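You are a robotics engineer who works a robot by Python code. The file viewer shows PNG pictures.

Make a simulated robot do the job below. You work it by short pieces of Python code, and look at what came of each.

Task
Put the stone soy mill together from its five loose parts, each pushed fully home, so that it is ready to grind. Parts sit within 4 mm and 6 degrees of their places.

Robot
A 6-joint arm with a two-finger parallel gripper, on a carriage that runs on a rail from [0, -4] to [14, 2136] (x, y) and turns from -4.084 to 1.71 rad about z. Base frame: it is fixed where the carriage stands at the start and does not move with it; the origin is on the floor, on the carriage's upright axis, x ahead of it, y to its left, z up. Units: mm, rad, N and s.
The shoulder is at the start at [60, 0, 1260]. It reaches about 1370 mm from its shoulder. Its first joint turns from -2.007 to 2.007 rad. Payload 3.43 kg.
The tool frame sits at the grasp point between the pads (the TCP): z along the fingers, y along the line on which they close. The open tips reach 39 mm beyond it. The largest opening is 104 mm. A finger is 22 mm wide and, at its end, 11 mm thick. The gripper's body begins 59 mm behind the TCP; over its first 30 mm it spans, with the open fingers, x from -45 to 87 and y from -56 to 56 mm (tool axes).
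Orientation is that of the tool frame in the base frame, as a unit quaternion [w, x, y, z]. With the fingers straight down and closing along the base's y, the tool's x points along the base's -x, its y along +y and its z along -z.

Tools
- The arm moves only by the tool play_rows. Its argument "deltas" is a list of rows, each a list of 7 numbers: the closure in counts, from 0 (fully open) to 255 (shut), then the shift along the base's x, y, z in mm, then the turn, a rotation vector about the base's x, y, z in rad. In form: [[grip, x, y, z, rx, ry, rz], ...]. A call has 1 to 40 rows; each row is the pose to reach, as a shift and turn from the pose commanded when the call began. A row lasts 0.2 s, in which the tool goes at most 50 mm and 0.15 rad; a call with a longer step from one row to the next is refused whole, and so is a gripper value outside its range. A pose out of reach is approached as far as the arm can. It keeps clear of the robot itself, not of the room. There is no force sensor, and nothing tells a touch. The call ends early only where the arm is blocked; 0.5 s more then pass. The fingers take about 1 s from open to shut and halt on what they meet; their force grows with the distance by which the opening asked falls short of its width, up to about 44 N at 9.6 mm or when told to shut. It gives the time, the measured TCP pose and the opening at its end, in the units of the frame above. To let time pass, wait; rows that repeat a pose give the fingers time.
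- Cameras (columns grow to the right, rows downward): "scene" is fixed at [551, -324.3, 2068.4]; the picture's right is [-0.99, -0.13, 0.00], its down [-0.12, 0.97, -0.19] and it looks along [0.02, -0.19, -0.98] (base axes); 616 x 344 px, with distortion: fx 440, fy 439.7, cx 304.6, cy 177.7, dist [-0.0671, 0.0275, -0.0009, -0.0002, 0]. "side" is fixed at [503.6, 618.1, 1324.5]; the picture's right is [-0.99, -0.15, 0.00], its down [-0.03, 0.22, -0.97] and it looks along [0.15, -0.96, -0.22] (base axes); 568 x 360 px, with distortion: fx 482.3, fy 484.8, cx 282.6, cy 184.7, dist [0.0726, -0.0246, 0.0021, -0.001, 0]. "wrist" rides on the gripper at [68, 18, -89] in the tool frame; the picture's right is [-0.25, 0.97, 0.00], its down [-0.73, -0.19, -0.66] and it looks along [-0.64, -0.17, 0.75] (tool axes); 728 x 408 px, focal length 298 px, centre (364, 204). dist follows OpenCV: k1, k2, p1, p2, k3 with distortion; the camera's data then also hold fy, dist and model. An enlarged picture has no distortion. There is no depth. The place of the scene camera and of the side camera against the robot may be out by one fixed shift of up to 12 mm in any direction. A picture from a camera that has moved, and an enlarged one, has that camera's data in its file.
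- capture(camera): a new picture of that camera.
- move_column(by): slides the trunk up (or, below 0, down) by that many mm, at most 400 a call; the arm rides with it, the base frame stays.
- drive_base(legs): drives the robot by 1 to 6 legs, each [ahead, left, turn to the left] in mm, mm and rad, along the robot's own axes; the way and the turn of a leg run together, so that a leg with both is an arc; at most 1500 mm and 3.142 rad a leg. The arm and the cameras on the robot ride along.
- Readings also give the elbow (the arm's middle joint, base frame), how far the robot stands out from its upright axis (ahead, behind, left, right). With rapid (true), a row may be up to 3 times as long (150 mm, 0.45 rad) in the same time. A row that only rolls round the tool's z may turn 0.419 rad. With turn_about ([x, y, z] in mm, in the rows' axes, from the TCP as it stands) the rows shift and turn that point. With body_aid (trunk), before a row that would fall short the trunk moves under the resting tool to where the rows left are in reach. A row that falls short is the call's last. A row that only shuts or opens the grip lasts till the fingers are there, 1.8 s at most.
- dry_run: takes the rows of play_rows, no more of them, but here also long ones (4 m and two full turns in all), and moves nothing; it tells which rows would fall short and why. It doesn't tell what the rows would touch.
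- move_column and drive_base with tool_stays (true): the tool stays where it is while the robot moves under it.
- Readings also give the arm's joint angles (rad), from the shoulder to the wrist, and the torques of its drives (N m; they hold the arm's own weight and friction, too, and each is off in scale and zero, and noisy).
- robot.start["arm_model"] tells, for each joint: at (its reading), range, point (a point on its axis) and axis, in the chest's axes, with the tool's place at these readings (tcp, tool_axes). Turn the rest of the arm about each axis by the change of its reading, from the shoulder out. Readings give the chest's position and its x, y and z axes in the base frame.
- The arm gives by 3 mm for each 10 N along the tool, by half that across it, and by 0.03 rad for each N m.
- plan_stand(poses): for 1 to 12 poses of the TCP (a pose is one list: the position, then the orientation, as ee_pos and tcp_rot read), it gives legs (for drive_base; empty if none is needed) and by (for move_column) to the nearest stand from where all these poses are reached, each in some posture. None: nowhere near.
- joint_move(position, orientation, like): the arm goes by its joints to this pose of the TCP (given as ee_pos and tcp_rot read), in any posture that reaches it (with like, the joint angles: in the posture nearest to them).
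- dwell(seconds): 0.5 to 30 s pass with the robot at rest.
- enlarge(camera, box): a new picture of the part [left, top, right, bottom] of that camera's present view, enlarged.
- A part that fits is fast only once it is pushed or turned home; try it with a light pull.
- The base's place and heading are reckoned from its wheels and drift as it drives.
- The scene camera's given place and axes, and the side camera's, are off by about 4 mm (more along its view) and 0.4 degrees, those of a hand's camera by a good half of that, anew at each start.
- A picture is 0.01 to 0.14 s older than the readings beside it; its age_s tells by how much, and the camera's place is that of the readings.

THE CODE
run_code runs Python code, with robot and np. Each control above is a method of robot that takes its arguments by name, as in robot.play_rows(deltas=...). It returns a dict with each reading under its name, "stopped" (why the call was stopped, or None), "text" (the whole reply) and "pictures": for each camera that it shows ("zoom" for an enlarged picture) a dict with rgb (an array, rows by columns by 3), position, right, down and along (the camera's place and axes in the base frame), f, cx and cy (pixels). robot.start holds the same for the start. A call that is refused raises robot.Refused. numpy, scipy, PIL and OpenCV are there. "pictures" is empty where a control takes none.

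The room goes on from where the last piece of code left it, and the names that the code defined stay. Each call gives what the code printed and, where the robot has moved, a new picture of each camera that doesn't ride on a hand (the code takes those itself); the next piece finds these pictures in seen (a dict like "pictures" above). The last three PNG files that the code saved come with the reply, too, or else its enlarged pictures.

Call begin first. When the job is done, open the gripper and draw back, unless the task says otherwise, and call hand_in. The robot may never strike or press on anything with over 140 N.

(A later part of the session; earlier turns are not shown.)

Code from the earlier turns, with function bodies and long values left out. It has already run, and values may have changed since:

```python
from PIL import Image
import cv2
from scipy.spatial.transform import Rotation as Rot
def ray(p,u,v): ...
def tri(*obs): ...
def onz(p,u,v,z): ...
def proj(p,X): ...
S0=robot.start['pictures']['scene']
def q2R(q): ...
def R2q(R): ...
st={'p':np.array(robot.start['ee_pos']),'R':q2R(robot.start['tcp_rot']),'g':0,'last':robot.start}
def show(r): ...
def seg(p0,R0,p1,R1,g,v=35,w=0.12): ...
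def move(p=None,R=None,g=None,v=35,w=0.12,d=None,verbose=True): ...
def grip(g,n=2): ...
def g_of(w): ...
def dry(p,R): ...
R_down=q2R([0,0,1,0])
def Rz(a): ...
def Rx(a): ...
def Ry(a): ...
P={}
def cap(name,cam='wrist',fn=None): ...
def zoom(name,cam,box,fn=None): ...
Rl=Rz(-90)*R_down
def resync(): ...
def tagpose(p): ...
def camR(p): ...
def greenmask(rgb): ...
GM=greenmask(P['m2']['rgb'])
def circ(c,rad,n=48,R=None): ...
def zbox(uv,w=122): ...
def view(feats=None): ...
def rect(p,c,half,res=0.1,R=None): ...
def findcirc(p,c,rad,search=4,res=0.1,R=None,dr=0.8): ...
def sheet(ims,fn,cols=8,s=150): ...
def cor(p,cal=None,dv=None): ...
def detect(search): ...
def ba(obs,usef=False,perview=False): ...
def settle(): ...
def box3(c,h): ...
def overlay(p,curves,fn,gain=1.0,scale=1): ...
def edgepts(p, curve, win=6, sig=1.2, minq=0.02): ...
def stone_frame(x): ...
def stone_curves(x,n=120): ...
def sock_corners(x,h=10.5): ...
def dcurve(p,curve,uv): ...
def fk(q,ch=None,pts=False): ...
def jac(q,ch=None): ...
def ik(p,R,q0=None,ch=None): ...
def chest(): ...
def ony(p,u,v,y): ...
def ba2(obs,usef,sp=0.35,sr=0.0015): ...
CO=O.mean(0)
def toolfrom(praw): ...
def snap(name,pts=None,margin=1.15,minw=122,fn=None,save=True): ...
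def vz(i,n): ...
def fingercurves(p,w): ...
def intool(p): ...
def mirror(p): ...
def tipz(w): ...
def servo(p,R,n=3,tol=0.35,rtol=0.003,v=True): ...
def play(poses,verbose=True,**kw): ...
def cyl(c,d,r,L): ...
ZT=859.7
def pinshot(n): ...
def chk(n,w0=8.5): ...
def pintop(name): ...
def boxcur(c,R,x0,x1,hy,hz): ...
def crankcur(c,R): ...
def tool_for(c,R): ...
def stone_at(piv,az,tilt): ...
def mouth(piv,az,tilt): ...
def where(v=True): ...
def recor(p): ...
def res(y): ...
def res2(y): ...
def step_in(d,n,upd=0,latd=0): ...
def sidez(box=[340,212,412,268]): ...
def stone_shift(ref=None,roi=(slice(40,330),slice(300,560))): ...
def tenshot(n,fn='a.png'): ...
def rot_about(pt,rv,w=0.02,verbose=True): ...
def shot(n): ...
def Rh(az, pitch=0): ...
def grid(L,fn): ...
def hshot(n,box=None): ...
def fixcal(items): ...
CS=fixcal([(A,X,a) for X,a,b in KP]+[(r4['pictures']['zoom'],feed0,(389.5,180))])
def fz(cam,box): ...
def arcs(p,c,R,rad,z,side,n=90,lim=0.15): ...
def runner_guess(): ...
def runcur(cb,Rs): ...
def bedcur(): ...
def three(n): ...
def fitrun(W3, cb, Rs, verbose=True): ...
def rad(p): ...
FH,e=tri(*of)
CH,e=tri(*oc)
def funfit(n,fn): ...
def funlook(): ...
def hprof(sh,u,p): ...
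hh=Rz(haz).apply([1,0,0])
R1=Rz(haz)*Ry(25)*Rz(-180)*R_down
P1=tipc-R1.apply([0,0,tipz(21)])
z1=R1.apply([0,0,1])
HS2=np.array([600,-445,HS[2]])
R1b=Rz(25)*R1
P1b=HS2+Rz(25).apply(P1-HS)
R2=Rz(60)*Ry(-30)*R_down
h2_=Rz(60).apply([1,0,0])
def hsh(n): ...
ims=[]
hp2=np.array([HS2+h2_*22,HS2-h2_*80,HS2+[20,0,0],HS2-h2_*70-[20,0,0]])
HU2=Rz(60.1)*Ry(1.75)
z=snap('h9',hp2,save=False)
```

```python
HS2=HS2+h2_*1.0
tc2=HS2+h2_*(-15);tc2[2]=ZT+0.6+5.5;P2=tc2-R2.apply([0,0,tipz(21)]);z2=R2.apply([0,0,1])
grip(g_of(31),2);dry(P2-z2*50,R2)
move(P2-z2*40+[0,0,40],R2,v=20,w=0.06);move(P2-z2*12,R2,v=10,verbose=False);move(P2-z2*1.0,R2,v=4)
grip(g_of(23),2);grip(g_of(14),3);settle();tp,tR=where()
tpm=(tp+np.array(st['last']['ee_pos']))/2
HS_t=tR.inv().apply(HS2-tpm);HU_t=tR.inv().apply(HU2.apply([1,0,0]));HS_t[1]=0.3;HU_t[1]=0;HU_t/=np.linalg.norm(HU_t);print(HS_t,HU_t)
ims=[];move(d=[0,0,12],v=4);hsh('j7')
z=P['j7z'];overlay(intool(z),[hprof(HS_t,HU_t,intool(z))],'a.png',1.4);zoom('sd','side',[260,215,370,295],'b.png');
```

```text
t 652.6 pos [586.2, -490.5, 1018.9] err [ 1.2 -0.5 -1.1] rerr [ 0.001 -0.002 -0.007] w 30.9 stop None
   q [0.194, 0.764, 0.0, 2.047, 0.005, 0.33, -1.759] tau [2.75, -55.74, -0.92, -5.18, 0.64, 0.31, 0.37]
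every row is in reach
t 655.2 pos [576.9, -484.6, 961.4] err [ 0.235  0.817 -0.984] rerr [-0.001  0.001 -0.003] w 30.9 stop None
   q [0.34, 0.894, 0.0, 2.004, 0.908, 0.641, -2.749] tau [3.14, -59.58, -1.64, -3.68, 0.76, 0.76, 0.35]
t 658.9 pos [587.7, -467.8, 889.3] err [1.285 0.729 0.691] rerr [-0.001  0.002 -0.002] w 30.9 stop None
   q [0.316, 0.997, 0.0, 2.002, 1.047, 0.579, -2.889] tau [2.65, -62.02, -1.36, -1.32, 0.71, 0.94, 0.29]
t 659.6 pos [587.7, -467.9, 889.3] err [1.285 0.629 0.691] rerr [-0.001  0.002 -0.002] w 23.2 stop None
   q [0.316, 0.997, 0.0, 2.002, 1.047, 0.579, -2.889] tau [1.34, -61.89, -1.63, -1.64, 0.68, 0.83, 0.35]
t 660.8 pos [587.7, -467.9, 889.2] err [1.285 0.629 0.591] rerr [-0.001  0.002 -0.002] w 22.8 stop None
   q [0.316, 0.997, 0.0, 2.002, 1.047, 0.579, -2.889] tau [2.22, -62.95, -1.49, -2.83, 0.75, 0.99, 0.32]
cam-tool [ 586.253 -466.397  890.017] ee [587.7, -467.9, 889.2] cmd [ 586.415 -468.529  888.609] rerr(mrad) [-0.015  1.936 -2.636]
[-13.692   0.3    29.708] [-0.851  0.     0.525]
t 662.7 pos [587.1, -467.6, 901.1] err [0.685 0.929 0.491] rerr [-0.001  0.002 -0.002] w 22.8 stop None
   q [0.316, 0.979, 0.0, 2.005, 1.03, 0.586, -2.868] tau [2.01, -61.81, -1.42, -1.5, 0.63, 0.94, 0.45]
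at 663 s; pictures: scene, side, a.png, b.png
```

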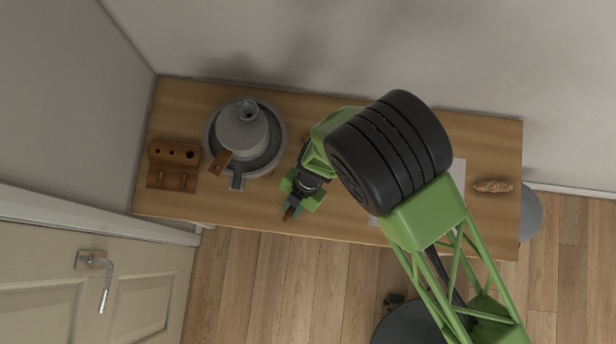

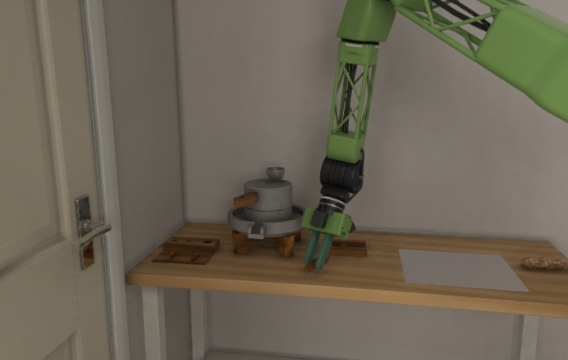

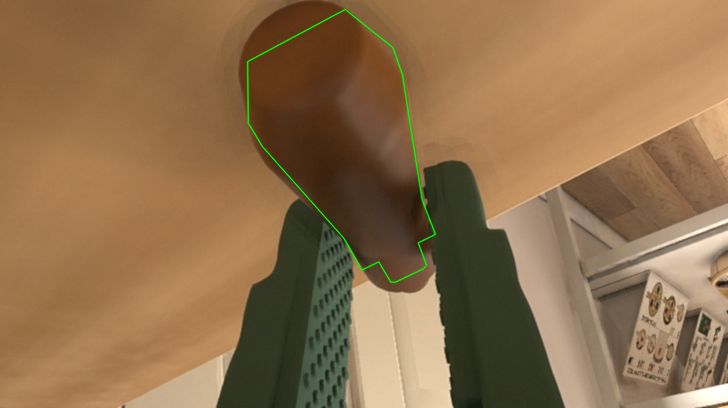

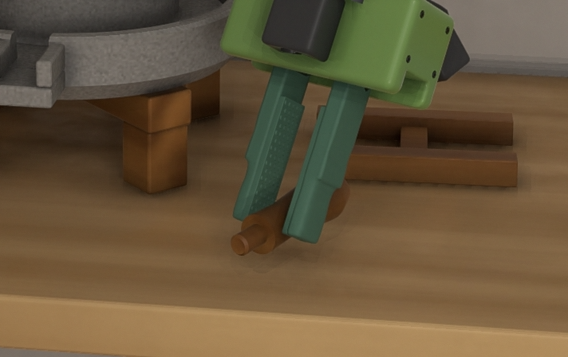

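```python
hd=Rz(66.5).apply([1,0,0]);dn=-(hd*np.sin(np.radians(1.7))+np.array([0,0,1])*np.cos(np.radians(1.7)))
R0_=Rz(45)*Ry(58.3)*R_down
u_=R0_.apply(HU_t);Ri2=Rot.from_rotvec(np.cross(u_,dn))*R0_;print(u_,Ri2.apply(HU_t),dn)
assert Ri2.apply(HU_t)[2]<-0.999
TE_t=HS_t+HU_t*18;CHT=CH+[0,0,0.9]
gl=CHT-Ri2.apply(TE_t);print(gl,ik(gl,Ri2,[0,1,0,1.4,-1,1.3,-0.6]))
ims=[]
move([600,-470,1110],R2,v=14,verbose=False);hsh('j8')
move([640,-470,1130],Rz(55)*R_down,v=12,w=0.05);hsh('j9')
dry(gl+[0,0,50],Ri2)
move(gl+[0,0,50],Ri2,v=12,w=0.06);hsh('j10')
move(gl-dn*6,Ri2,v=6);settle();tp,tR=where()
print('tenon end - hole (cam)',tp+tR.apply(TE_t)-CHT,'(ee)',np.array(st['last']['ee_pos'])+tR.apply(TE_t)-CHT)
z=snap('j11',np.r_[box3(CHT,[20,20,5]),[CHT+[0,0,100]]],save=False)
overlay(z,[hprof(z['tp']+z['tR'].apply(HS_t),z['tR'].apply(HU_t),z),circ(z['tp']+z['tR'].apply(HS_t),11.2),circ(CHT,7),circ(z['tp']+z['tR'].apply(HS_t-HU_t*75),7.5)]+crankcur(CHT-hd*50-[0,0,9.5],Rz(66.5)*Ry(1.7))[2:3],'a.png',1.4)
zoom('sd','side',[222,183,262,211],'b.png');zoom('sc','side',[205,150,285,215],'c.png');
```

```text
[ 0.  0. -1.] [-0.012 -0.027 -1.   ] [-0.012 -0.027 -1.   ]
[ 791.883 -512.378 1069.713] (array([-0.136,  1.023,  0.   ,  1.444, -0.947,  1.386, -0.614]), np.True_)
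t 670.4 pos [640.0, -468.7, 1130.8] err [0.  1.3 0.8] rerr [-0.005 -0.003 -0.004] w 22.8 stop None
   q [0.12, 0.646, 0.0, 1.941, -0.005, 0.552, -1.592] tau [2.72, -53.03, -2.31, -8.18, 0.74, 0.13, 0.44]
every row is in reach
t 675.3 pos [792.3, -512.2, 1120.5] err [0.417 0.178 0.787] rerr [-0.005 -0.004 -0.004] w 22.8 stop None
   q [-0.136, 0.972, 0.0, 1.438, -0.939, 1.419, -0.654] tau [2.45, -67.96, -1.85, -10.07, -0.14, 1.27, 0.49]
t 677.9 pos [792.8, -511.1, 1074.9] err [ 0.846  1.115 -0.81 ] rerr [-0.002 -0.003 -0.004] w 22.8 stop None
   q [-0.136, 1.018, 0.0, 1.44, -0.944, 1.391, -0.616] tau [2.85, -69.9, -1.39, -10.0, -0.09, 1.26, 0.49]
cam-tool [ 792.855 -511.652 1075.441] ee [792.9, -511.1, 1074.7] cmd [ 791.954 -512.215 1075.71 ] rerr(mrad) [ 0.244 -5.042 -2.701]
tenon end - hole (cam) [1.161 0.773 5.657] (ee) [1.206 1.326 4.916]
at 678 s; pictures: scene, side, a.png, b.png, c.png
```

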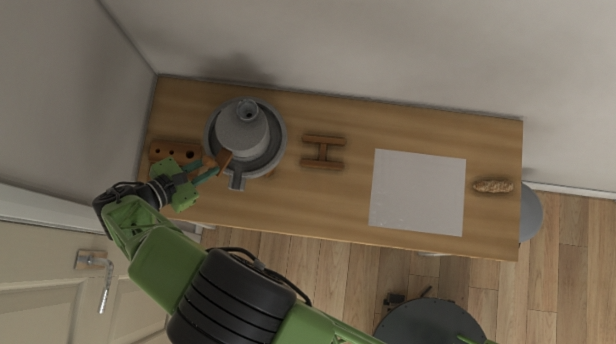

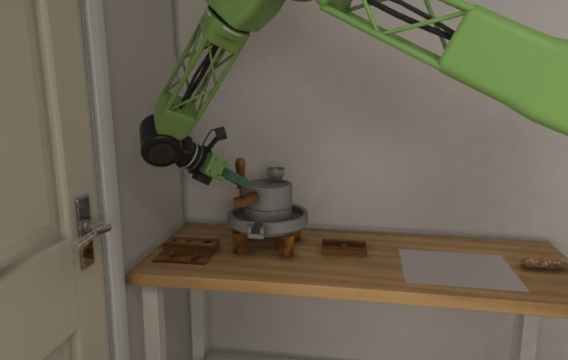

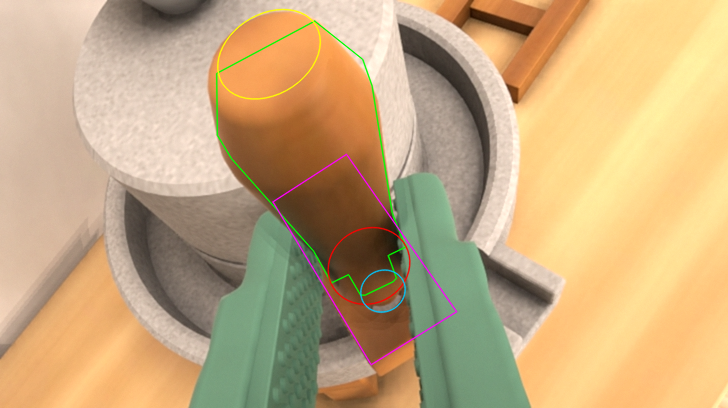

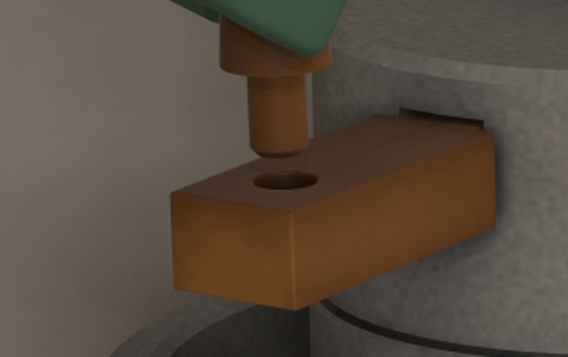

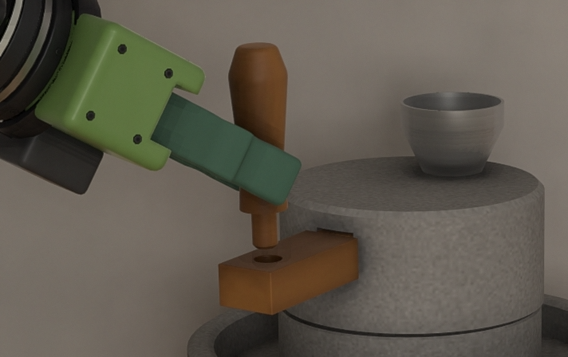

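```python
move(d=np.array([-1.2,-1.0,0])+dn*2,v=1.5);settle();zoom('sa','side',[222,183,262,211],'a.png')
for dz in (3,3,3,4,4,3,2,2):
    r=move(d=dn*dz,v=1.5)
    if r['ee_pos'][2]-st['p'][2]>2.2: break
settle();where();zoom('sd','side',[222,183,262,211],'b.png');zoom('sc','side',[215,150,305,230],'c.png');
```

```text
t 679.2 pos [792.3, -513.7, 1072.0] err [ 1.57  -0.43  -1.711] rerr [-0.001 -0.005 -0.003] w 22.8 stop None
   q [-0.134, 1.019, 0.0, 1.44, -0.946, 1.388, -0.614] tau [1.17, -70.14, -0.83, -9.7, -0.11, 1.37, 0.51]
t 680.7 pos [792.1, -513.1, 1071.3] err [1.405 0.251 0.588] rerr [-0.001 -0.005 -0.003] w 22.8 stop None
   q [-0.134, 1.023, 0.0, 1.44, -0.946, 1.386, -0.613] tau [2.21, -70.12, -1.47, -9.28, -0.14, 1.3, 0.3]
t 681.8 pos [792.1, -514.1, 1068.8] err [ 1.441 -0.667  1.087] rerr [-0.001 -0.005 -0.003] w 22.8 stop None
   q [-0.134, 1.025, 0.0, 1.44, -0.948, 1.386, -0.611] tau [2.32, -70.45, -1.83, -9.16, -0.1, 1.16, 0.42]
t 683.0 pos [790.7, -513.1, 1064.7] err [ 0.076  0.414 -0.015] rerr [-0.001 -0.005 -0.003] w 22.8 stop None
   q [-0.134, 1.028, 0.0, 1.442, -0.948, 1.382, -0.606] tau [2.9, -70.7, -2.15, -9.17, -0.13, 1.32, 0.4]
t 684.1 pos [790.3, -513.6, 1061.2] err [-0.277  0.023  0.484] rerr [-0.003 -0.005 -0.002] w 22.8 stop None
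   q [-0.134, 1.033, 0.0, 1.44, -0.949, 1.379, -0.602] tau [2.55, -70.49, -1.91, -9.74, 0.0, 1.2, 0.36]
t 685.2 pos [791.4, -514.0, 1057.9] err [ 0.871 -0.268  1.182] rerr [-0.001 -0.005 -0.003] w 22.8 stop None
   q [-0.134, 1.037, 0.0, 1.44, -0.949, 1.377, -0.6] tau [1.79, -69.89, -1.22, -10.14, -0.11, 1.41, 0.28]
t 686.3 pos [792.3, -513.9, 1054.8] err [ 1.806 -0.086  1.08 ] rerr [-0.003 -0.005 -0.002] w 22.8 stop None
   q [-0.134, 1.04, 0.0, 1.44, -0.949, 1.377, -0.599] tau [2.87, -70.96, -1.31, -8.91, -0.18, 1.28, 0.22]
t 686.9 pos [790.9, -514.6, 1051.5] err [ 0.43  -0.732 -0.22 ] rerr [-0.002 -0.005 -0.005] w 22.8 stop None
   q [-0.134, 1.042, 0.0, 1.442, -0.951, 1.374, -0.593] tau [2.61, -71.42, -1.09, -8.46, -0.04, 1.22, 0.38]
t 687.5 pos [790.7, -512.3, 1052.0] err [0.254 1.623 2.279] rerr [-0.006 -0.005 -0.003] w 22.8 stop None
   q [-0.134, 1.044, 0.0, 1.442, -0.951, 1.374, -0.593] tau [1.71, -66.67, -1.63, -8.89, 0.25, 0.82, 0.26]
cam-tool [ 790.617 -513.581 1050.614] ee [790.8, -512.3, 1051.9] cmd [ 790.446 -513.923 1049.721] rerr(mrad) [-5.975 -5.108 -3.674]
at 688 s; pictures: scene, side, a.png, b.png, c.png
```

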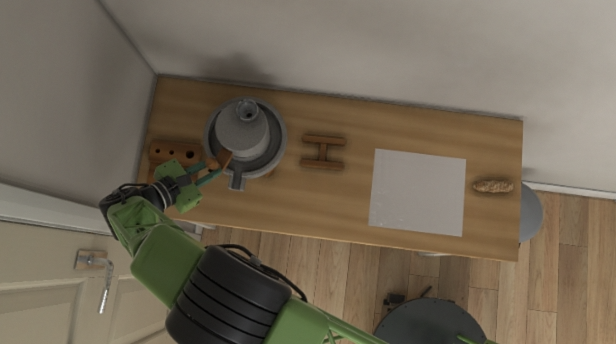

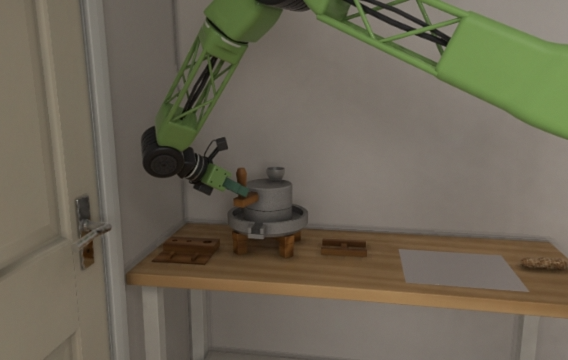

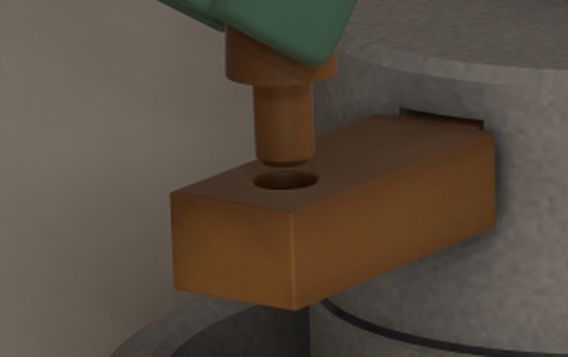

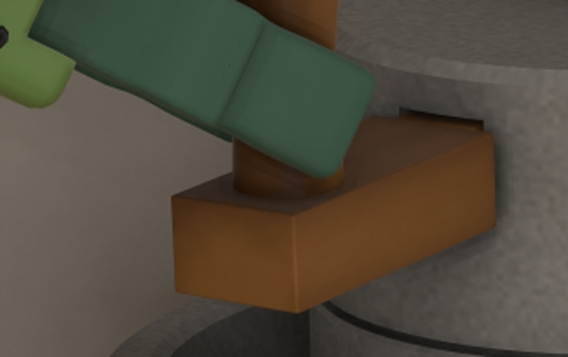

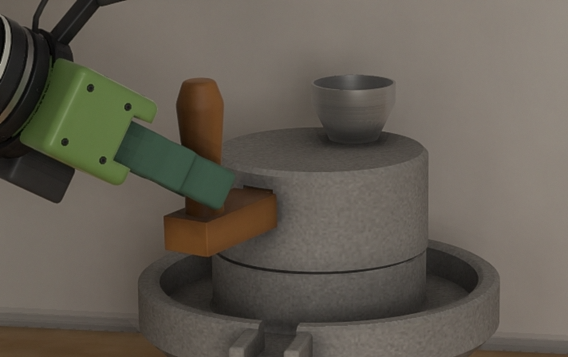

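```python
move(d=dn*1.5,v=1.5);move(d=-dn*3,v=1.5)
grip(g_of(26),2);grip(g_of(44),3)
move(d=-Ri2.apply([0,0,1])*70,v=10,verbose=False);grip(0,2);settle()
zoom('sd','side',[215,150,310,230],'a.png');zoom('sa','side',[225,180,275,215],'b.png');zoom('sc','scene',[190,90,295,195],'c.png');
```

```text
t 688.3 pos [790.8, -512.2, 1051.8] err [0.371 1.763 3.578] rerr [-0.005 -0.004 -0.004] w 22.8 stop None
   q [-0.134, 1.044, 0.0, 1.442, -0.953, 1.375, -0.592] tau [2.27, -65.54, -1.9, -7.12, 0.57, 0.46, 0.24]
t 689.7 pos [791.3, -514.0, 1051.3] err [ 0.836 -0.118  0.079] rerr [-0.003 -0.005 -0.002] w 22.8 stop None
   q [-0.134, 1.044, 0.0, 1.44, -0.951, 1.374, -0.595] tau [2.3, -70.1, -1.14, -7.82, -0.09, 1.04, 0.44]
t 690.4 pos [791.3, -514.1, 1051.4] err [ 0.836 -0.218  0.179] rerr [-0.003 -0.005 -0.002] w 26.3 stop None
   q [-0.134, 1.044, 0.0, 1.44, -0.951, 1.374, -0.595] tau [1.99, -70.4, -1.06, -8.62, -0.1, 1.31, 0.29]
t 691.4 pos [791.3, -514.1, 1051.4] err [ 0.836 -0.218  0.179] rerr [-0.003 -0.005 -0.002] w 44.6 stop None
   q [-0.134, 1.044, 0.0, 1.44, -0.951, 1.374, -0.595] tau [2.09, -70.93, -1.69, -8.74, -0.07, 1.24, 0.38]
t 694.7 pos [834.1, -471.4, 1087.5] err [ 1.095 -0.612  1.162] rerr [-0.003 -0.005 -0.002] w 104.4 stop None
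   q [-0.192, 1.033, 0.0, 1.363, -0.899, 1.457, -0.644] tau [2.31, -70.9, -1.3, -9.48, -0.13, 1.17, 0.31]
at 695 s; pictures: scene, side, a.png, b.png, c.png
```

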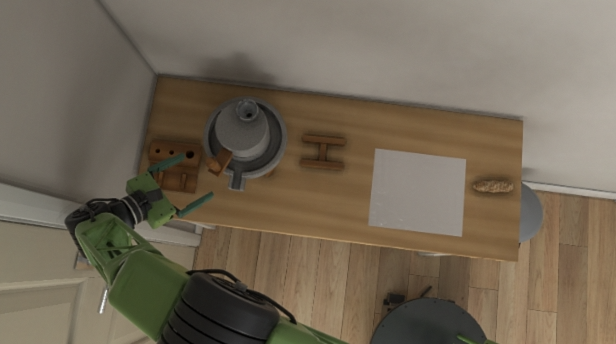

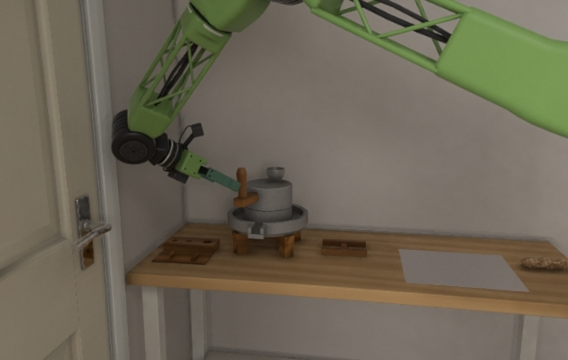

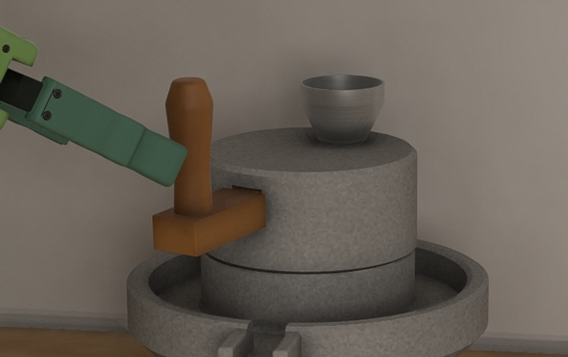

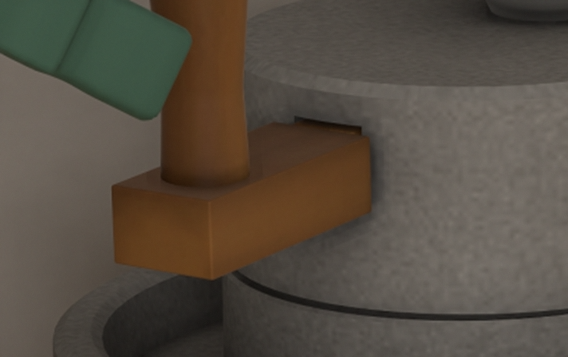

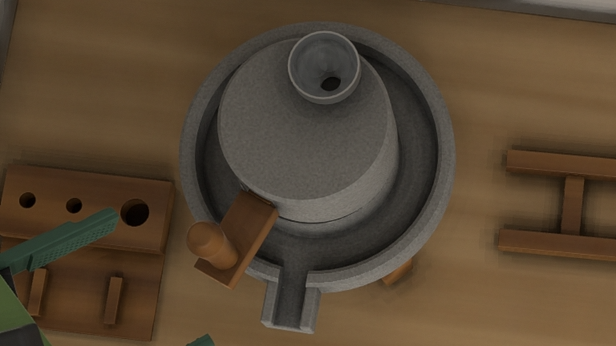

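```python
move(d=[-20,0,110],v=20,verbose=False)
def camto(Cpos,R): return np.array(Cpos)-R.apply(CO)
RC=np.array([732.06,-632.7,1038.6]);J=RC+hd*65
Rv2=Rz(-23.5)*Ry(22)*R_down   # camera looks straight down, well inside its view
pv=camto(np.r_[J[:2],1290],Rv2);print(pv,ik(pv,Rv2));dry(pv,Rv2)
move(pv,Rv2,v=25,w=0.08);settle()
snap('f0',box3(J-[0,0,10],[22,22,2]),fn='a.png',minw=122);snap('f1',np.r_[circ(RC-[0,0,80],112),[RC+hd*135+[0,0,65]]],fn='b.png')
```

```text
[ 778.279 -601.476 1181.434] (array([ 0.128,  0.923,  0.   ,  1.165, -0.089,  1.428, -0.207]), np.True_)
every row is in reach
t 701.4 pos [780.9, -600.8, 1181.8] err [2.621 0.676 0.366] rerr [ 0.001 -0.002 -0.005] w 104.4 stop None
   q [0.126, 0.927, 0.0, 1.155, -0.084, 1.436, -0.204] tau [2.38, -69.43, -1.12, -11.62, 0.47, 0.67, 0.27]
at 702 s; pictures: scene, side, a.png, b.png
```

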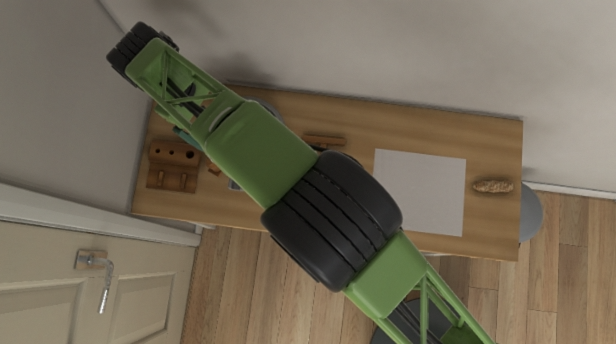

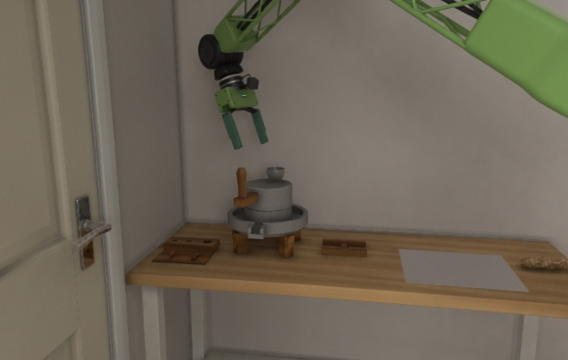

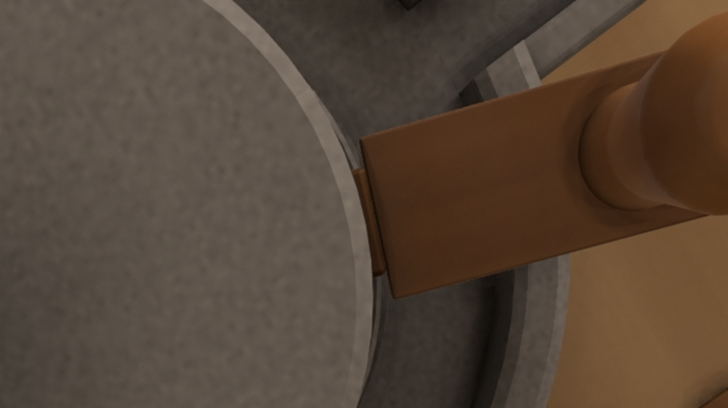

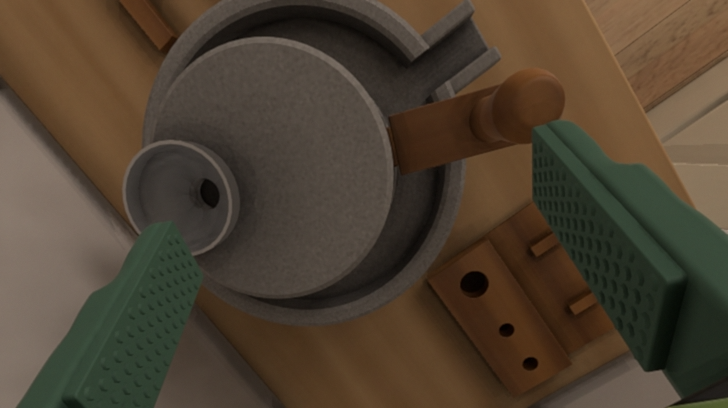

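```python
HT0=np.r_[(CHT+hd*2.5)[:2],1100.];FR0=np.r_[FH[:2],1073.];oh=[];of=[];ims=[]
for p_,R_ in (([745,-590,1200],Rz(-10)*R_down),([760,-540,1200],Rz(-90)*R_down),([790,-590,1200],Rz(-165)*R_down)):
    move(p_,R_,verbose=False);settle();full=snap('tmp',save=False)
    for X,rad_,L in((HT0,7.6,oh),(FR0,25.9,of)):
        uv=proj(full,circ(X,rad_+2))
        if uv.min()<2 or uv[:,1].max()>400 or GM[uv[:,1].astype(int),uv[:,0].astype(int)].mean()>0.3: continue
        z=snap('tmp',circ(X,rad_+9),save=False);c,r_,s_,D=findcirc(z,X,rad_,search=5,dr=0.5);L.append((z,*proj(z,c)[0]));ims.append(D);print(rad_,c,r_)
sheet(ims,'a.png',6,200)
if len(oh)>1: X,e=tri(*oh);d=X-CHT;print('handle top',X,e,d,np.degrees(np.arctan2(np.hypot(d[0],d[1]),d[2])))
if len(of)>1: X,e=tri(*of);print('funnel rim',X,e,X-FH)
zoom('sd','side',[215,150,315,262],'b.png');
```

```text
25.9 [ 717.355 -663.047 1073.   ] 25.760000000000005
7.6 [ 777.148 -526.325 1100.   ] 8.299999999999999
25.9 [ 715.835 -666.527 1073.   ] 25.960000000000004
7.6 [ 778.188 -526.685 1100.   ] 7.8599999999999985
25.9 [ 717.635 -664.927 1073.   ] 25.679999999999996
handle top [ 777.405 -526.451 1098.792] [0.31, 0.31] [-0.946 -0.273 73.822] 0.764441157547408
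funnel rim [ 717.189 -664.234 1073.811] [1.43, 1.47, 0.99] [-0.806  0.813 35.181]
at 711 s; pictures: scene, side, a.png, b.png
```

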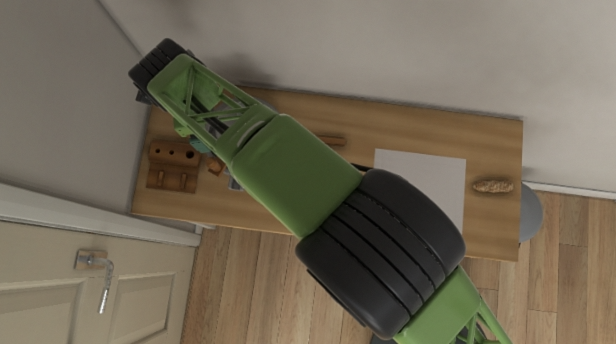

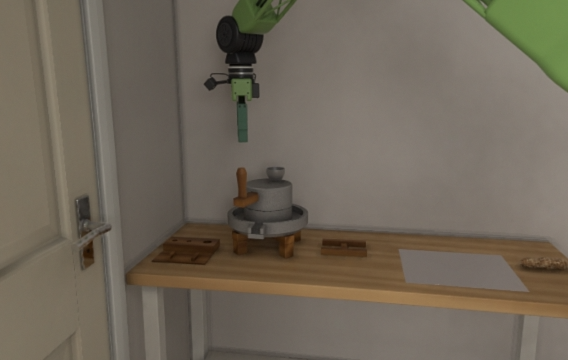

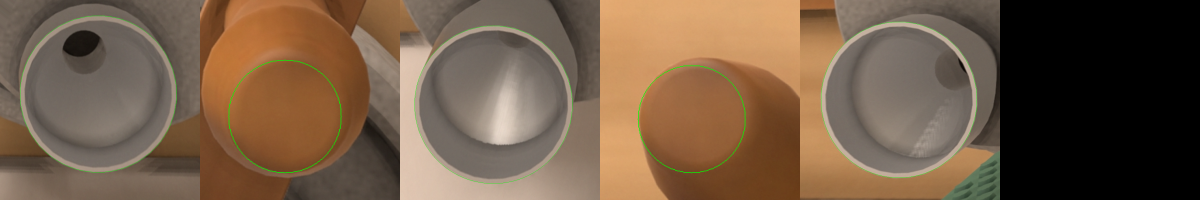

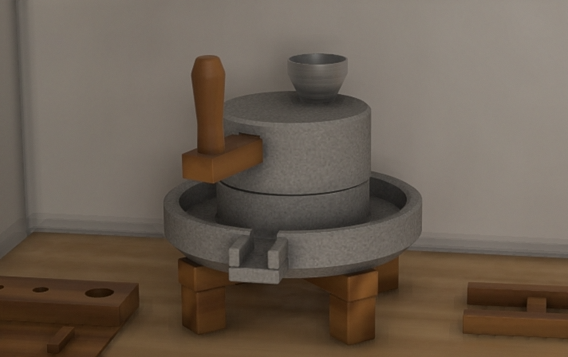

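```python
S0c=cor(S0,CS);print('table back edge',onz(S0c,157,74,ZT),onz(S0c,523,120,ZT))
Rv=Rz(66.5-180)*R_down
Pb=np.r_[(RC-hd*(64.5+11+9))[:2],1038.0];print(Pb,ik(Pb,Rv),ik(Pb+[0,0,130],Rv))
BOX=[228,160,298,215]
move([740,-640,1200],Rv,g=255,verbose=False);move(Pb+[0,0,130],Rv,v=20,verbose=False);move(Pb+[0,0,45],Rv,v=12);settle();where()
z=snap('b0',save=False);overlay(z,[circ(RC,61.55),circ(np.r_[FH[:2],1073.5],25.9),Pb+Rv.apply([[11,-11,21.6],[11,11,21.6],[-11,11,21.6],[-11,-11,21.6]])],'a.png',1.2)
```

```text
table back edge [1034.288 -813.217  859.7  ] [ -48.694 -802.692  859.7  ]
[ 698.366 -710.192 1038.   ] (array([ 0.292,  0.946,  0.   ,  1.436, -0.   ,  0.76 ,  1.169]), np.True_) (array([ 0.292,  0.83 ,  0.   ,  1.38 , -0.   ,  0.932,  1.169]), np.True_)
t 717.7 pos [698.7, -709.9, 1082.5] err [ 0.334  0.292 -0.5  ] rerr [-0.002  0.003 -0.005] w 0.2 stop None
   q [0.29, 0.904, 0.0, 1.417, -0.003, 0.82, 1.178] tau [1.9, -67.84, -1.69, -10.64, 0.67, 0.18, 0.33]
cam-tool [ 699.696 -709.497 1083.598] ee [698.8, -709.9, 1082.7] cmd [ 698.366 -710.192 1083.   ] rerr(mrad) [-2.927  1.871 -3.676]
at 718 s; pictures: scene, side, a.png
```

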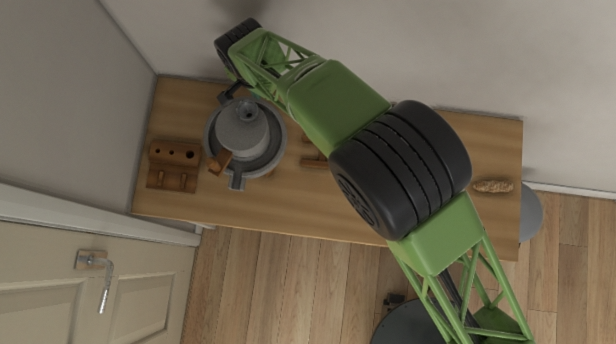

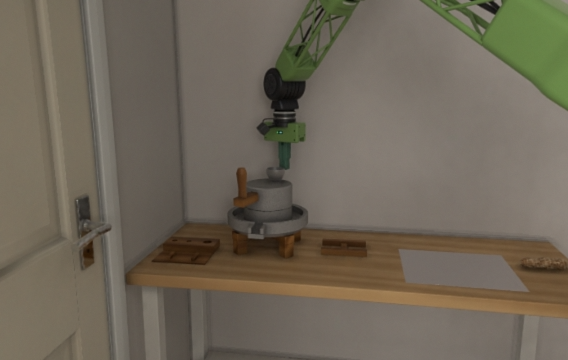

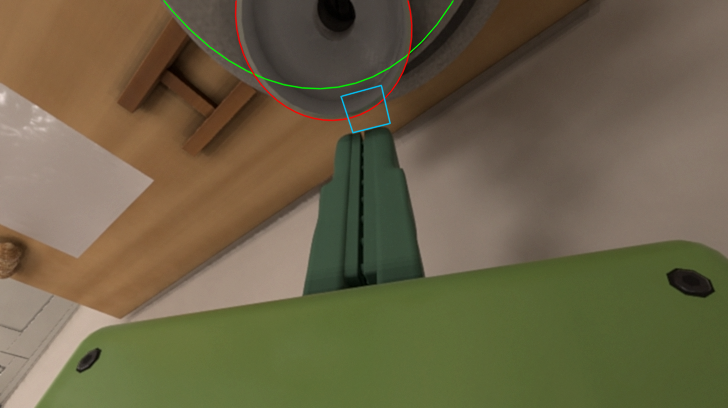

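```python
move(Pb+[0,0,2],Rv,v=8,verbose=False);settle()
SB=[200,125,270,195]
def scz(): return fz('scene',SB)
z0=scz()
def shift(z1,X,h=45):
    uv=proj(z0,X)[0].astype(int);g=lambda p: cv2.GaussianBlur(cv2.cvtColor(p['rgb'],cv2.COLOR_RGB2GRAY).astype(np.float32),(0,0),1.0)
    a,b=g(z0),g(z1);t=a[uv[1]-h:uv[1]+h,uv[0]-h:uv[0]+h];s=b[uv[1]-h-16:uv[1]+h+16,uv[0]-h-16:uv[0]+h+16]
    r_=cv2.matchTemplate(s,t,cv2.TM_CCOEFF_NORMED);_,m_,_,(x,y)=cv2.minMaxLoc(r_)
    sub=lambda a,b,c:0.5*(a-c)/(a-2*b+c)
    dx=x-16+sub(*r_[y,x-1:x+2]);dy=y-16+sub(*r_[y-1:y+2,x])
    d=onz(z1,uv[0]+dx,uv[1]+dy,X[2])-onz(z0,uv[0],uv[1],X[2]);return np.array([d@hd,d@Rz(90).apply(hd)]).round(2)
move(d=hd*6,v=2,verbose=False)
for i in range(10):
    move(d=hd*1.0,v=1,verbose=False);r=settle();z1=scz()
    s1=shift(z1,RC+hd*60);s2=shift(z1,np.array([737,-512,950.]),30)
    print(i,'cmd r %.1f'%(-(st['p']-RC)@hd),'ee r %.1f'%(-(np.array(r['ee_pos'])-RC)@hd),'stone',s1,'base',s2,r['joint torques'][0])
    if s1[0]>1.0: break
move(d=-hd*9,v=3,verbose=False);settle();z1=scz();print('stone',shift(z1,RC+hd*60),'handle',shift(z1,CHT+[0,0,30]),'base',shift(z1,np.array([737,-512,950.]),30))
Image.fromarray(np.hstack([z0['rgb'],z1['rgb']])).save('a.png')
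```

```text
0 cmd r 77.5 ee r 76.9 stone [ 0.04 -0.02] base [-0.01  0.  ] 2.08
1 cmd r 76.5 ee r 76.7 stone [ 0.15 -0.06] base [-0.    0.01] 0.28
2 cmd r 75.5 ee r 76.7 stone [ 0.22 -0.08] base [0.   0.03] -1.47
3 cmd r 74.5 ee r 76.0 stone [ 0.22 -0.3 ] base [-0.    0.02] -3.39
4 cmd r 73.5 ee r 76.2 stone [ 1.32 -0.21] base [0.   0.02] -5.18
stone [ 1.32 -0.21] handle [ 1.29 -0.03] base [0.   0.02]
at 729 s; pictures: scene, side, a.png
```

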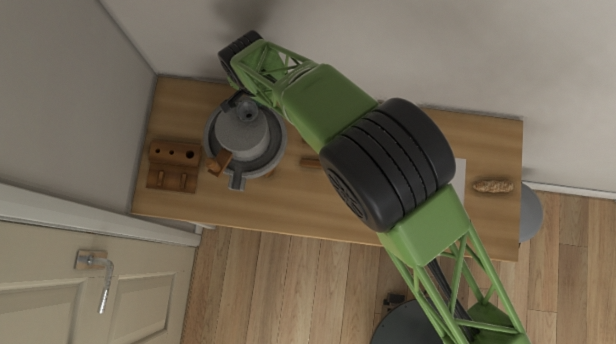

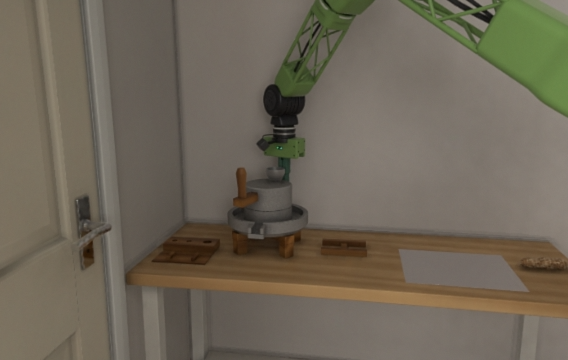

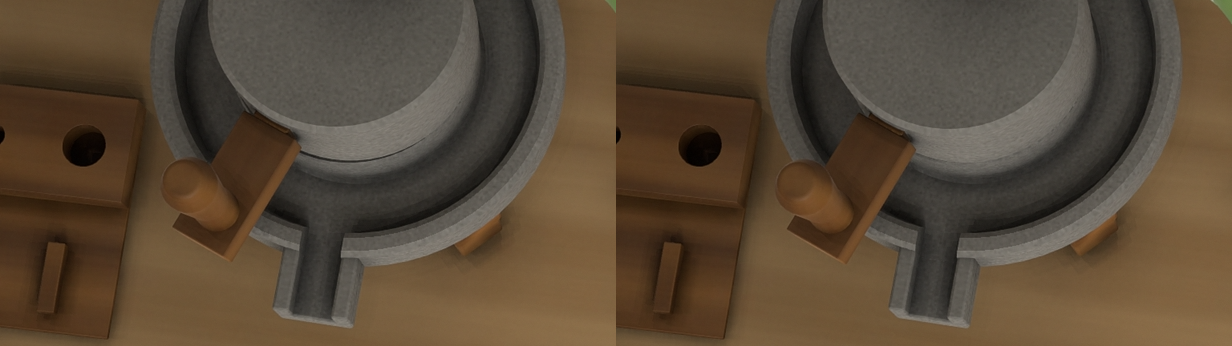

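```python
move(d=[0,0,170],v=15,verbose=False)
move([800,-430,1230],Rl,g=0,v=25,verbose=False);move([800,-230,1230],Rl,v=25);st['last']=robot.dwell(seconds=3);print(st['last']['width'])
now=robot.capture(camera='scene')['pictures']['scene']['rgb']
crop=lambda I: cv2.resize(I[65:270,120:540],None,fx=2.2,fy=2.2,interpolation=cv2.INTER_CUBIC)
Image.fromarray(np.vstack([crop(S0['rgb']),crop(now)])).save('a.png')
zoom('sd','side',[215,155,320,262],'b.png');zoom('sc','scene',[190,90,295,195],'c.png');
```

```text
t 737.7 pos [799.1, -230.0, 1229.8] err [-0.9  0.  -0.2] rerr [-0.001  0.004  0.003] w 103.8 stop None
   q [-0.26, 0.581, 0.0, 1.78, -0.002, 0.782, 1.311] tau [2.74, -52.65, -0.6, -10.28, 0.71, 0.39, 0.4]
103.8
at 741 s; pictures: scene, side, a.png, b.png, c.png
```

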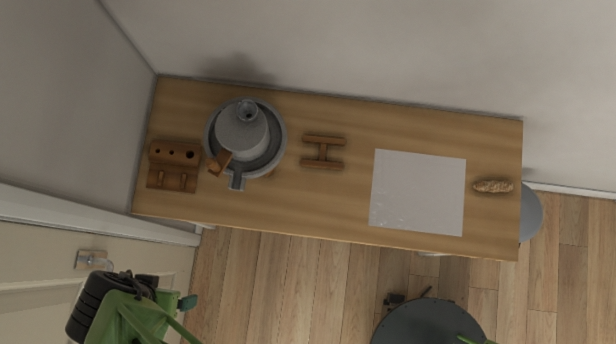

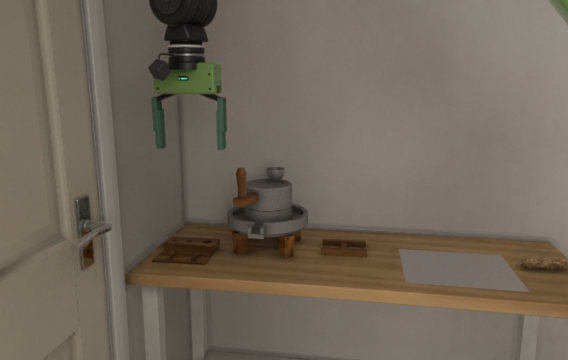

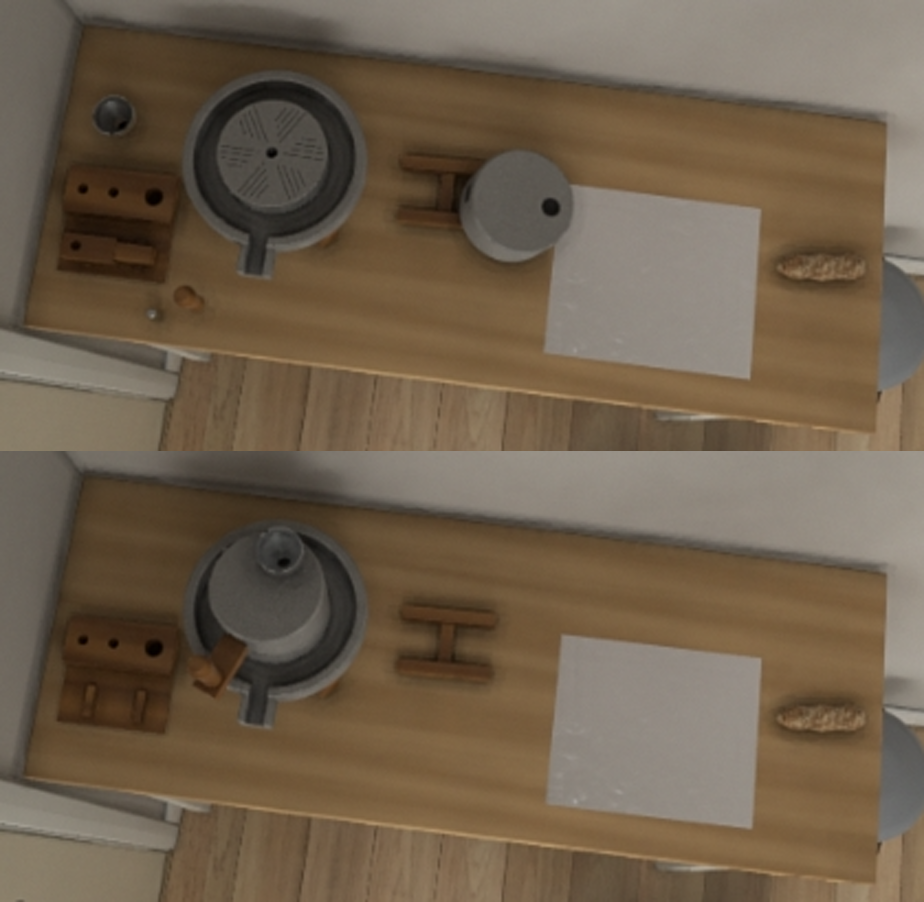

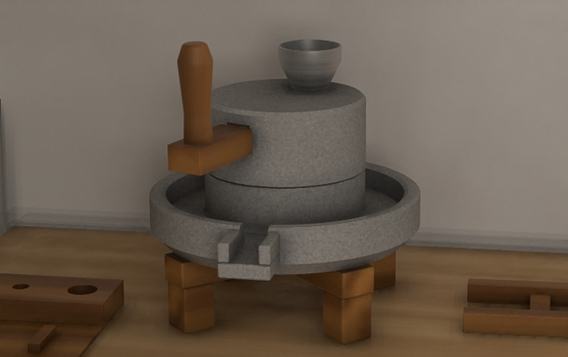

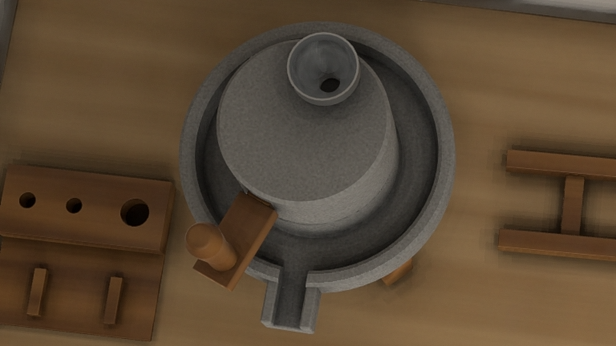

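Request:
hand_in()

```text
Handed in.
```

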